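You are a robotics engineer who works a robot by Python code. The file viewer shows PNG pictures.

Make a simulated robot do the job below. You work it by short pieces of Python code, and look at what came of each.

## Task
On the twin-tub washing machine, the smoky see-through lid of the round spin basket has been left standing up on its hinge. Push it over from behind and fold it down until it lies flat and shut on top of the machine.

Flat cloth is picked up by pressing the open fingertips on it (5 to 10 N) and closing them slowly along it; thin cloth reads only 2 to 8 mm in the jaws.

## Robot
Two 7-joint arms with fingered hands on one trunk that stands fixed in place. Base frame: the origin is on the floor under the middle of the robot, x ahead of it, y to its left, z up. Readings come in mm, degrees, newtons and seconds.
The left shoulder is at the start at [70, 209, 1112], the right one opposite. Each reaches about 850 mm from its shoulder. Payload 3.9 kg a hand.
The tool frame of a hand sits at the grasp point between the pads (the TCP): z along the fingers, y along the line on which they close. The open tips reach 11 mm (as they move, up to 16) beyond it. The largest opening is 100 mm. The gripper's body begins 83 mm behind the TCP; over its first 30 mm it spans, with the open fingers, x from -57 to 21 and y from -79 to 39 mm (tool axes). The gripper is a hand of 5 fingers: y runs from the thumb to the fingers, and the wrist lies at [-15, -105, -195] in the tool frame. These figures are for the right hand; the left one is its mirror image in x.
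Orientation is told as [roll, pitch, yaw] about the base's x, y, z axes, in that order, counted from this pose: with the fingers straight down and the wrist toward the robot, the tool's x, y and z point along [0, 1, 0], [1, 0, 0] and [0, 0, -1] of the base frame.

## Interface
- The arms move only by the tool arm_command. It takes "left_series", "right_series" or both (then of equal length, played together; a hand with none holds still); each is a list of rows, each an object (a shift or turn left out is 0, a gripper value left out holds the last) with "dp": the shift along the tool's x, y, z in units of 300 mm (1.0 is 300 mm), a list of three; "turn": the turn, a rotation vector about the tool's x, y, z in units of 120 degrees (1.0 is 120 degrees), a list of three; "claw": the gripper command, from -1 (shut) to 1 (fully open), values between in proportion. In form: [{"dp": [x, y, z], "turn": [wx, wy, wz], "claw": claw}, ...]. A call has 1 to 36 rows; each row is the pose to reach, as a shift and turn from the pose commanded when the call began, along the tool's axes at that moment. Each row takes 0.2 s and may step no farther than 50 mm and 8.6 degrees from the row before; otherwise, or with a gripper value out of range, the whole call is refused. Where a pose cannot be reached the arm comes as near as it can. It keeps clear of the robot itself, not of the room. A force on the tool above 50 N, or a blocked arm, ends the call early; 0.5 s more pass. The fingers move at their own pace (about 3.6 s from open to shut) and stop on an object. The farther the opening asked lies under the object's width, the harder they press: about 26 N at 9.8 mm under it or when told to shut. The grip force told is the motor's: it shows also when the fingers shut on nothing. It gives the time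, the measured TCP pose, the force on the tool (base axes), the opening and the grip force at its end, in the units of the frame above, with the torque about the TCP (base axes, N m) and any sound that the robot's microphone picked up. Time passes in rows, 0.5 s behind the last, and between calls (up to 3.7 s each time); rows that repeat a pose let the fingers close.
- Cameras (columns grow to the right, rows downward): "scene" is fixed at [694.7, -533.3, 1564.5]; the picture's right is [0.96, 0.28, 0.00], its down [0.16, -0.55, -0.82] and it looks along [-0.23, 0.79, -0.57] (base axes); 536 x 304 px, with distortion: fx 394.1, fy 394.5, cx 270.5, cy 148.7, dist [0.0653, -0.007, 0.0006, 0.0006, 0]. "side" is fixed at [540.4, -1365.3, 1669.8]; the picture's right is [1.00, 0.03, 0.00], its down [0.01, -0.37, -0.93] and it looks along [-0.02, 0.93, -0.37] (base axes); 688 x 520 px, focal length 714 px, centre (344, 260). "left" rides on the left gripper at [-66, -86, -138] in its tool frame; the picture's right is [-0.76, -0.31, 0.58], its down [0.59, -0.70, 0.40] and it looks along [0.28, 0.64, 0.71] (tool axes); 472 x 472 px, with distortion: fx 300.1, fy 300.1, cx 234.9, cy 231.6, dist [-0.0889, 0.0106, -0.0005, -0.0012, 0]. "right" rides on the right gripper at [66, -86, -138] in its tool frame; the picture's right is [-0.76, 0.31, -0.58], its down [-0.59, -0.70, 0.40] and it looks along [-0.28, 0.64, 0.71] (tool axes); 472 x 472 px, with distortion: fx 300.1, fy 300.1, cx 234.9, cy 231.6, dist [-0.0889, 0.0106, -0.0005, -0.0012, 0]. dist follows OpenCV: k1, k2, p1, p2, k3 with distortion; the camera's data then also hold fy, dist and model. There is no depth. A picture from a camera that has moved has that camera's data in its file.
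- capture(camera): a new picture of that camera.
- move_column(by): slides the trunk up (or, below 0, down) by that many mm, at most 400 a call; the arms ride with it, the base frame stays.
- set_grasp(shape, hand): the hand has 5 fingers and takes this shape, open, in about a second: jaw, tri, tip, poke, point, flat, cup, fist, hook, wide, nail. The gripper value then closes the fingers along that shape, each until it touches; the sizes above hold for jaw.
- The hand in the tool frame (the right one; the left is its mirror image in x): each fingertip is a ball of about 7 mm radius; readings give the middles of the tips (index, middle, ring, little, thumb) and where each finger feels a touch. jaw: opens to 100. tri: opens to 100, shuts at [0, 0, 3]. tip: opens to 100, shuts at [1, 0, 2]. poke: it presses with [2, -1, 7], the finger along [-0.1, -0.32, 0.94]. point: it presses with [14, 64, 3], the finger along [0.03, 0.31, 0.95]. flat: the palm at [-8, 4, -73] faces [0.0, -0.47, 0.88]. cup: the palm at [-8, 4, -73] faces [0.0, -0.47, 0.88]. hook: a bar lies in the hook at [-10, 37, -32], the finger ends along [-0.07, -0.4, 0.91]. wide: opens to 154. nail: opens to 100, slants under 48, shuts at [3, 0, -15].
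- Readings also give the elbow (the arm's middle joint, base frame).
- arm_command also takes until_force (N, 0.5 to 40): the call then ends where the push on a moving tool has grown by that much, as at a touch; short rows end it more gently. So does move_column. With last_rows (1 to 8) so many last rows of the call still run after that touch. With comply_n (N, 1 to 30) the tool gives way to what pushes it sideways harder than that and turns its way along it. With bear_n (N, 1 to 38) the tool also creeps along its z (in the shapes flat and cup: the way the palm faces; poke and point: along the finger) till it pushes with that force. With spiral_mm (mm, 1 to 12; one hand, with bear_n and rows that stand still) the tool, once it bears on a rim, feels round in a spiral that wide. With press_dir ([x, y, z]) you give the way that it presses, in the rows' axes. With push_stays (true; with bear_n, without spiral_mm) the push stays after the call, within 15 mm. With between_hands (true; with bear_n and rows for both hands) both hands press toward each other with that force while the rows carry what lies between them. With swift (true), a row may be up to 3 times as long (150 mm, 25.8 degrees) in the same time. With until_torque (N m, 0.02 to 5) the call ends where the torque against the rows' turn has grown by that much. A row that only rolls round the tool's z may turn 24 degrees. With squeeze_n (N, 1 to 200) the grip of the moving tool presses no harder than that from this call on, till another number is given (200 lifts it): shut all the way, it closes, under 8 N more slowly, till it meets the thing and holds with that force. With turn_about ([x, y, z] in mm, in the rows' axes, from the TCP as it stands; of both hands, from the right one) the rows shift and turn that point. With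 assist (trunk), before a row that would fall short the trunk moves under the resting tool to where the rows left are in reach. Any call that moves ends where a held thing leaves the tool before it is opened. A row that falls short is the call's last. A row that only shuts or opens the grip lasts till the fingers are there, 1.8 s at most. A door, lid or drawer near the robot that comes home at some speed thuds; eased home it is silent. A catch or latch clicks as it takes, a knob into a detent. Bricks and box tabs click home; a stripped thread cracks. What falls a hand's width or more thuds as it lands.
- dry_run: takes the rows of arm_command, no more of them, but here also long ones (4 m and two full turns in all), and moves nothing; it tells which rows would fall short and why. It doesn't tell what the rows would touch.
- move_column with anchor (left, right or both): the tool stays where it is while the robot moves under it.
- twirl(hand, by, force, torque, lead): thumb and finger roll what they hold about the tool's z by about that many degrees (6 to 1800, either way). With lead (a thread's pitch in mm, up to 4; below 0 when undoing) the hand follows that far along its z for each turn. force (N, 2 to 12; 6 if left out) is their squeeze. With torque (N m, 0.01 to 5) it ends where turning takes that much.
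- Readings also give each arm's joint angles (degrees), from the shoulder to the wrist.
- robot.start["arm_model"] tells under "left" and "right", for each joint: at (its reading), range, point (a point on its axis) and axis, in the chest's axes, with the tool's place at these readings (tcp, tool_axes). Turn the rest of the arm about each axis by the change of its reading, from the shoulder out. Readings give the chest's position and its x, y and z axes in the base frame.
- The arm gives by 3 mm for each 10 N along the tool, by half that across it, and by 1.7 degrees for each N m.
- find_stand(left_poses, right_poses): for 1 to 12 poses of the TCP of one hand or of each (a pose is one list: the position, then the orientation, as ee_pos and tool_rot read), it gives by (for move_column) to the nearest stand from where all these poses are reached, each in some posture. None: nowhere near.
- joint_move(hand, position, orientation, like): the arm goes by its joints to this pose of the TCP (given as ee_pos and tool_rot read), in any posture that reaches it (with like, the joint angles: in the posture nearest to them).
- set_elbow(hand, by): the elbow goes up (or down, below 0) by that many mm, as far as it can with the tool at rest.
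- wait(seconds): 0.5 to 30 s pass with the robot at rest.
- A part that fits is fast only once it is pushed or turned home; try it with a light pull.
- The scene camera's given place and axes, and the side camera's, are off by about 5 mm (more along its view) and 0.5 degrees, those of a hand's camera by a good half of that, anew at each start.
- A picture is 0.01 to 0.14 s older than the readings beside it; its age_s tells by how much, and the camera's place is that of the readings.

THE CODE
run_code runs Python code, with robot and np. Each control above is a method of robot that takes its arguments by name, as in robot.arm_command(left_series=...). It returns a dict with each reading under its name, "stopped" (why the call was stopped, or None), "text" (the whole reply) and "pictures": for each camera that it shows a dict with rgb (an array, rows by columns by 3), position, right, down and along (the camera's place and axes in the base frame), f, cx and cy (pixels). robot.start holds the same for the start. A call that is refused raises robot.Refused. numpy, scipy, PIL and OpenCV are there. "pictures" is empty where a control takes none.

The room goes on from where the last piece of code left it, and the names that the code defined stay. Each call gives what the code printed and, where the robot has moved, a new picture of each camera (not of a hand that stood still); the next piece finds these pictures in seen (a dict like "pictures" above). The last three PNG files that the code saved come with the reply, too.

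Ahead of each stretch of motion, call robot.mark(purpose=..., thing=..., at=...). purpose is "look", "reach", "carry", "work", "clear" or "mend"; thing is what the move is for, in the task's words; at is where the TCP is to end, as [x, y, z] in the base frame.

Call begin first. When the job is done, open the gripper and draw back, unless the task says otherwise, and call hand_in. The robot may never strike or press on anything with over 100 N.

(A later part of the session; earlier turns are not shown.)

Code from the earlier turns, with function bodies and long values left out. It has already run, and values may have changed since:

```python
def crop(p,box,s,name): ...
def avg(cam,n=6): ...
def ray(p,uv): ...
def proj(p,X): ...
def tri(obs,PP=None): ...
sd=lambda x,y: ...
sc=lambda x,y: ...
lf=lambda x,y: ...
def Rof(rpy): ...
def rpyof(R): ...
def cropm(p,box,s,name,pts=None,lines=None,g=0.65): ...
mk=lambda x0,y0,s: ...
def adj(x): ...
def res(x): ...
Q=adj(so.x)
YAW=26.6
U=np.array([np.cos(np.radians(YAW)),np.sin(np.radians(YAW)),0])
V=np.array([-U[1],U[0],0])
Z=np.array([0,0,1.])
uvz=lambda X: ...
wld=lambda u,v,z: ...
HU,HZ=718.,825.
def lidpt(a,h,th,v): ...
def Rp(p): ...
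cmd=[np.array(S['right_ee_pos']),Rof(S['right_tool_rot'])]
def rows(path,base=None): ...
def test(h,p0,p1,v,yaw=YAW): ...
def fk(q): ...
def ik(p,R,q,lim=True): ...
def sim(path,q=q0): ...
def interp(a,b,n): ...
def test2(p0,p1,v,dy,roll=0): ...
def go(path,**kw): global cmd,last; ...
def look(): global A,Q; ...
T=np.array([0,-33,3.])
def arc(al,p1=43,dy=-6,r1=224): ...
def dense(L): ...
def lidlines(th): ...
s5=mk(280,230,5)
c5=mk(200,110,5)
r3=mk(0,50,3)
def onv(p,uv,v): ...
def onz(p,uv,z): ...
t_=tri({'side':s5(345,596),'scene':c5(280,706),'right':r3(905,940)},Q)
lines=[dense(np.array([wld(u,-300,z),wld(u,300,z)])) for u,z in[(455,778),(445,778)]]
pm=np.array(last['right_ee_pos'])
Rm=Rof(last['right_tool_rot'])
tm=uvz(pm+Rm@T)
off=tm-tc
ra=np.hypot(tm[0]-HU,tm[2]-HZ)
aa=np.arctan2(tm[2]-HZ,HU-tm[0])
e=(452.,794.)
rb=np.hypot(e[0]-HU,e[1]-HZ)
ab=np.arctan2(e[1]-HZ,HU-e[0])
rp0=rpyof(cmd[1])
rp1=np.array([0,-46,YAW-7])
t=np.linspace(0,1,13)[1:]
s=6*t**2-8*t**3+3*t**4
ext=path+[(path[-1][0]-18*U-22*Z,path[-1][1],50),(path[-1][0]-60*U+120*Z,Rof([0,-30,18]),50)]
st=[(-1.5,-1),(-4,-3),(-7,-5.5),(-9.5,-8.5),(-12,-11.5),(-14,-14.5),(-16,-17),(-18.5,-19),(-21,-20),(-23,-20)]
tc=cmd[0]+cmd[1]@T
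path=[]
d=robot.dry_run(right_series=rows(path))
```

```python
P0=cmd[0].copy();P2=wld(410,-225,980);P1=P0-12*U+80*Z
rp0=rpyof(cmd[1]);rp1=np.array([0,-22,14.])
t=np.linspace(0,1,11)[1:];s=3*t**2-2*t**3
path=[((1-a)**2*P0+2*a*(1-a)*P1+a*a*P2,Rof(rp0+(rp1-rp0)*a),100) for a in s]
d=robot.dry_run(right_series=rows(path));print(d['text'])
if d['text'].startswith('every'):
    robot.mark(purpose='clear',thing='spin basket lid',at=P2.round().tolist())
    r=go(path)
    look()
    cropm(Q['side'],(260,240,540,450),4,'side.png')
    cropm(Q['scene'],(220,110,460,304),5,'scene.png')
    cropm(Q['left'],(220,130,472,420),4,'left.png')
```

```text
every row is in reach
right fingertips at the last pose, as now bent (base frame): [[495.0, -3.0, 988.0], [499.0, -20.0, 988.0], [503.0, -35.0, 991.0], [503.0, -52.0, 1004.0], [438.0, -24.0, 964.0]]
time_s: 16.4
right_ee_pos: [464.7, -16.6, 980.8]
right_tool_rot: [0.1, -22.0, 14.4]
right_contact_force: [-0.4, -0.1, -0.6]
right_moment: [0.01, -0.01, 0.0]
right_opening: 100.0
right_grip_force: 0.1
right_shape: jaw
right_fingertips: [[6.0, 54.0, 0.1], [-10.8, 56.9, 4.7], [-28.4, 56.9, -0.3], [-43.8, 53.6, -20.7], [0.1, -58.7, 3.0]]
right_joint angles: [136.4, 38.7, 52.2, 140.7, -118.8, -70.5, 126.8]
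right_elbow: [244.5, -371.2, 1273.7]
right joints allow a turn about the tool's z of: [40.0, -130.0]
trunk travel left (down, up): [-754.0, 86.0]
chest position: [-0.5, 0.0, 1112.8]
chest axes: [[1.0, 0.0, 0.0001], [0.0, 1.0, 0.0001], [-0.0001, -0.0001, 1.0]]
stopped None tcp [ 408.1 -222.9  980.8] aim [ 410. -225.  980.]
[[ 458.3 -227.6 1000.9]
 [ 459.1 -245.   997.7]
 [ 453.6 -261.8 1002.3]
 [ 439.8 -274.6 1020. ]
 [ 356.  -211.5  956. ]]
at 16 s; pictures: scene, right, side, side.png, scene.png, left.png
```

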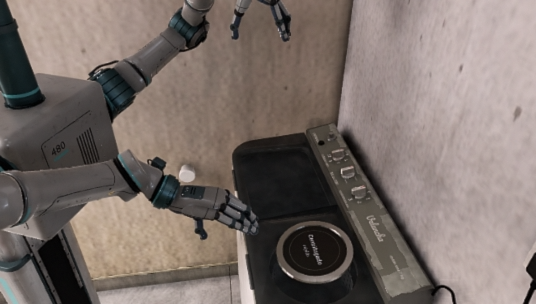

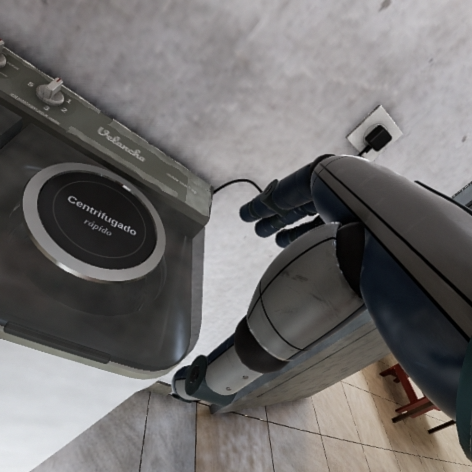

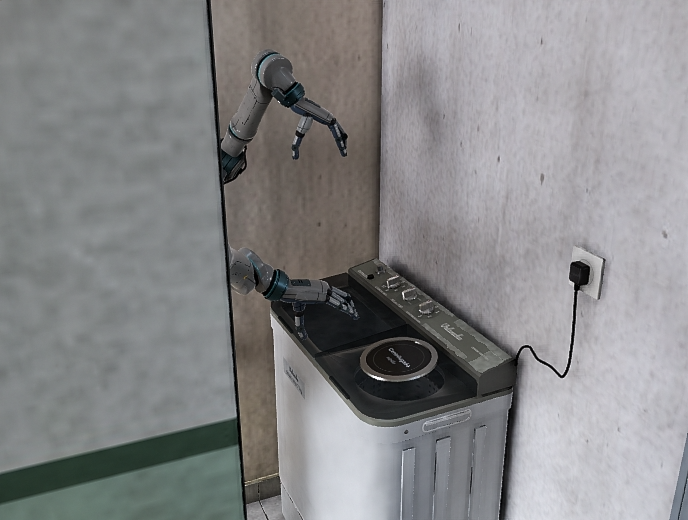

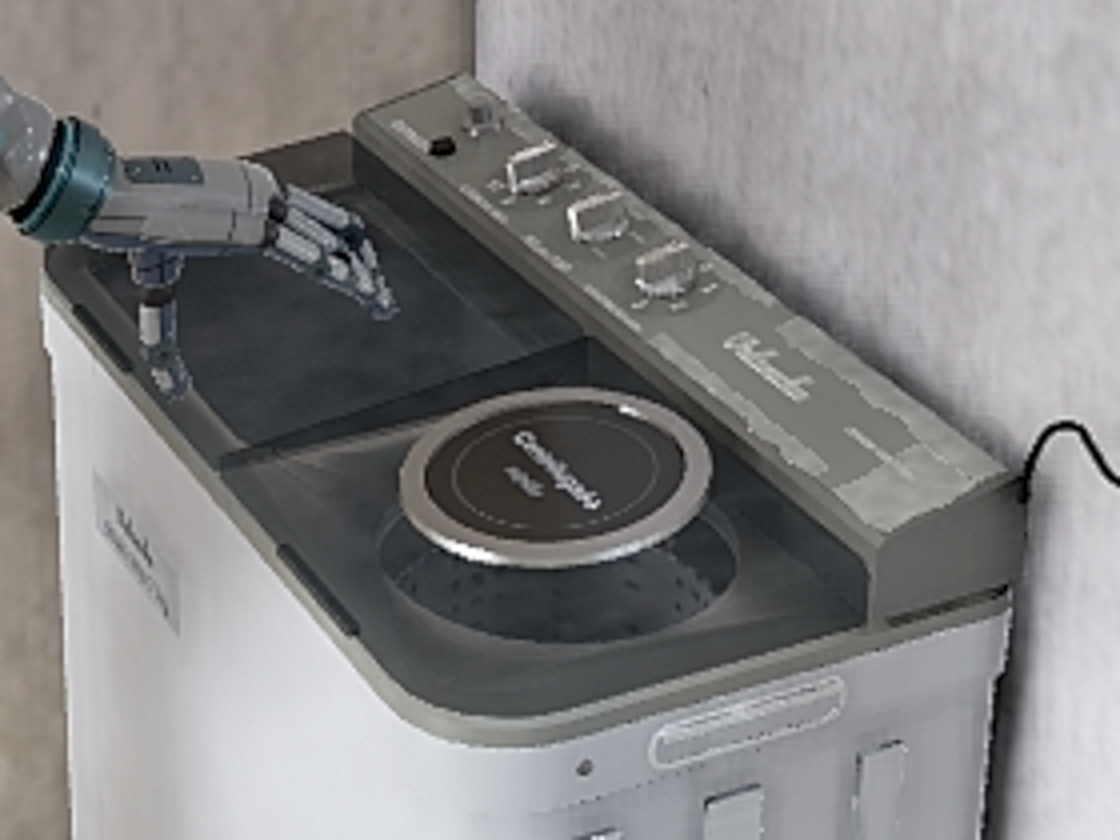

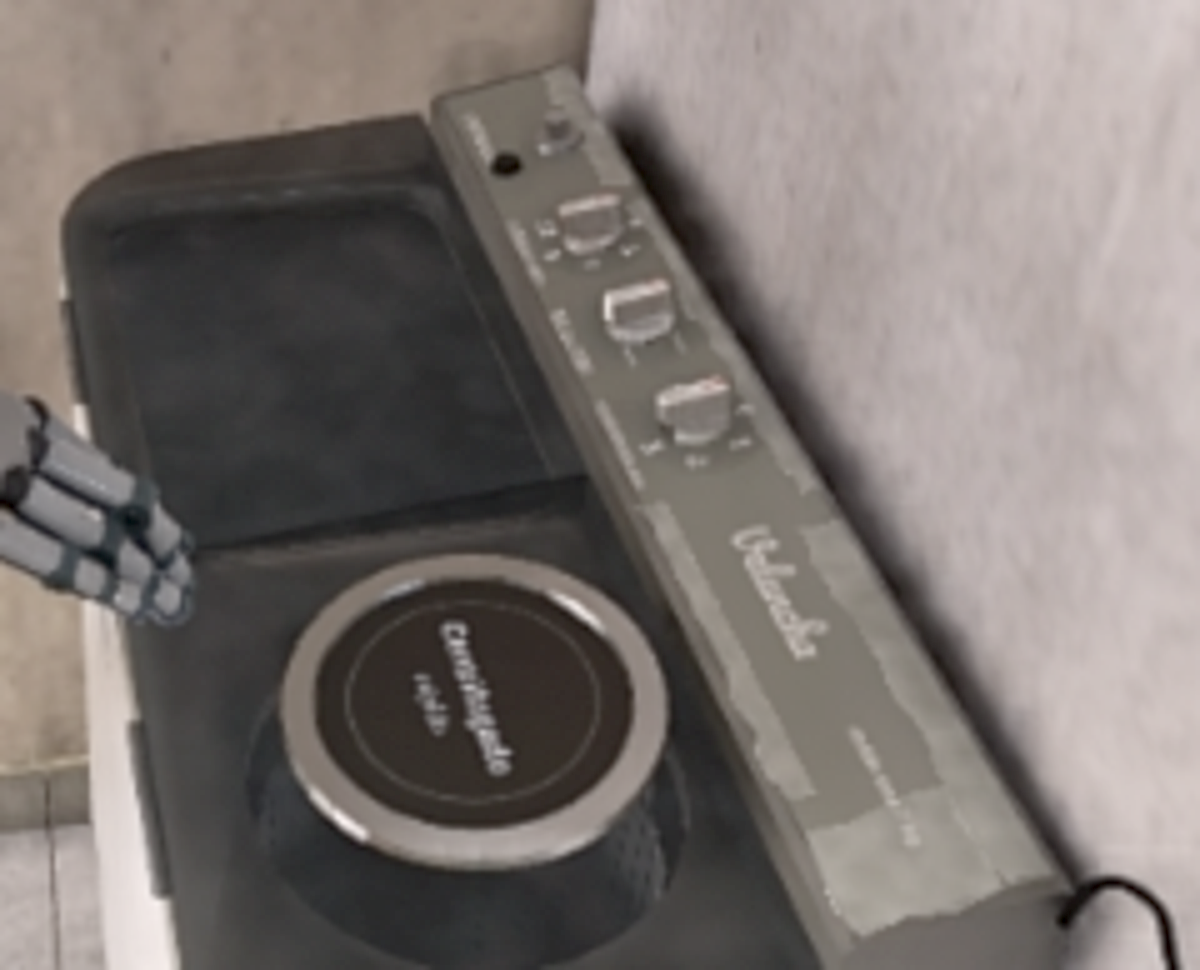

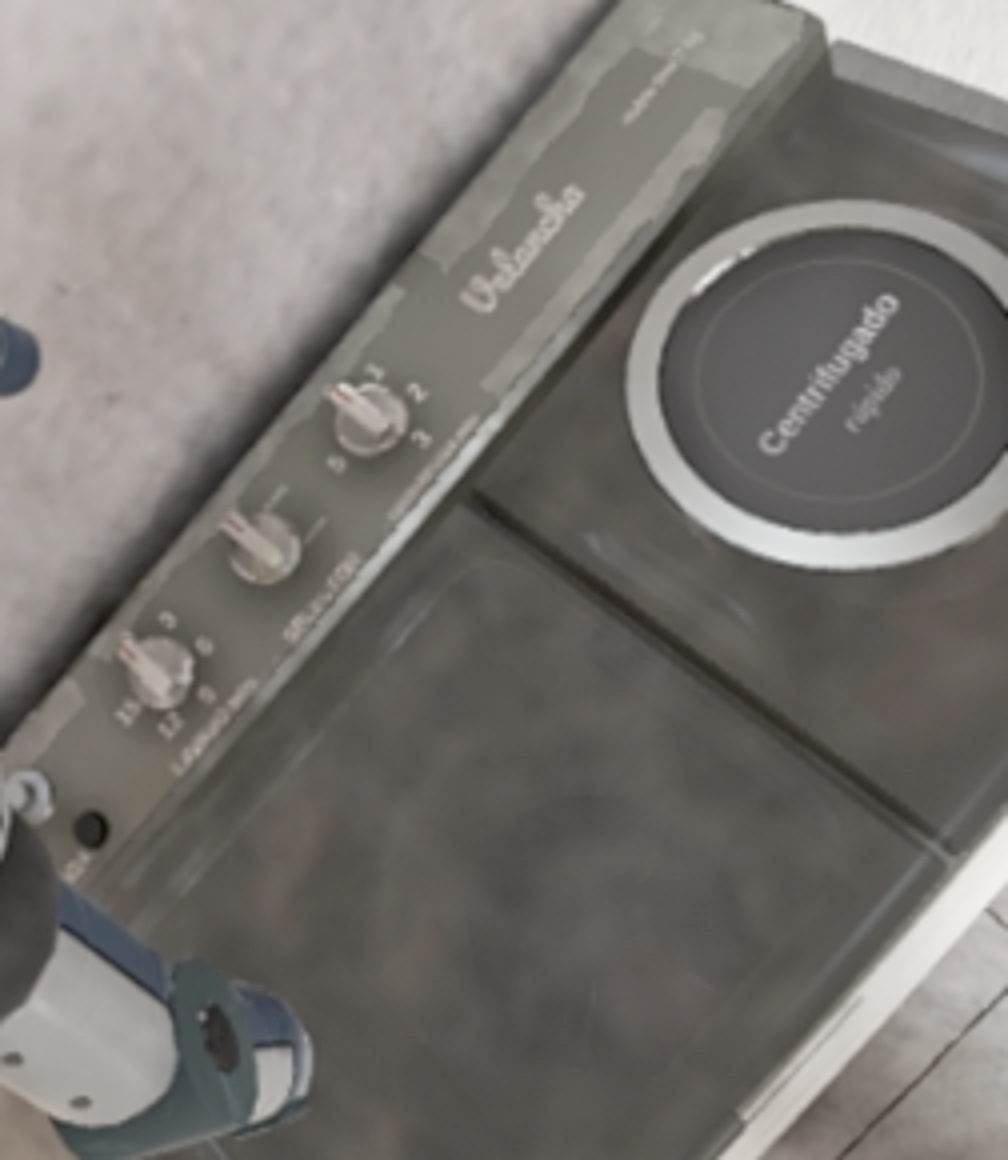

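Request:
hand_in()

```text
Handed in.
```

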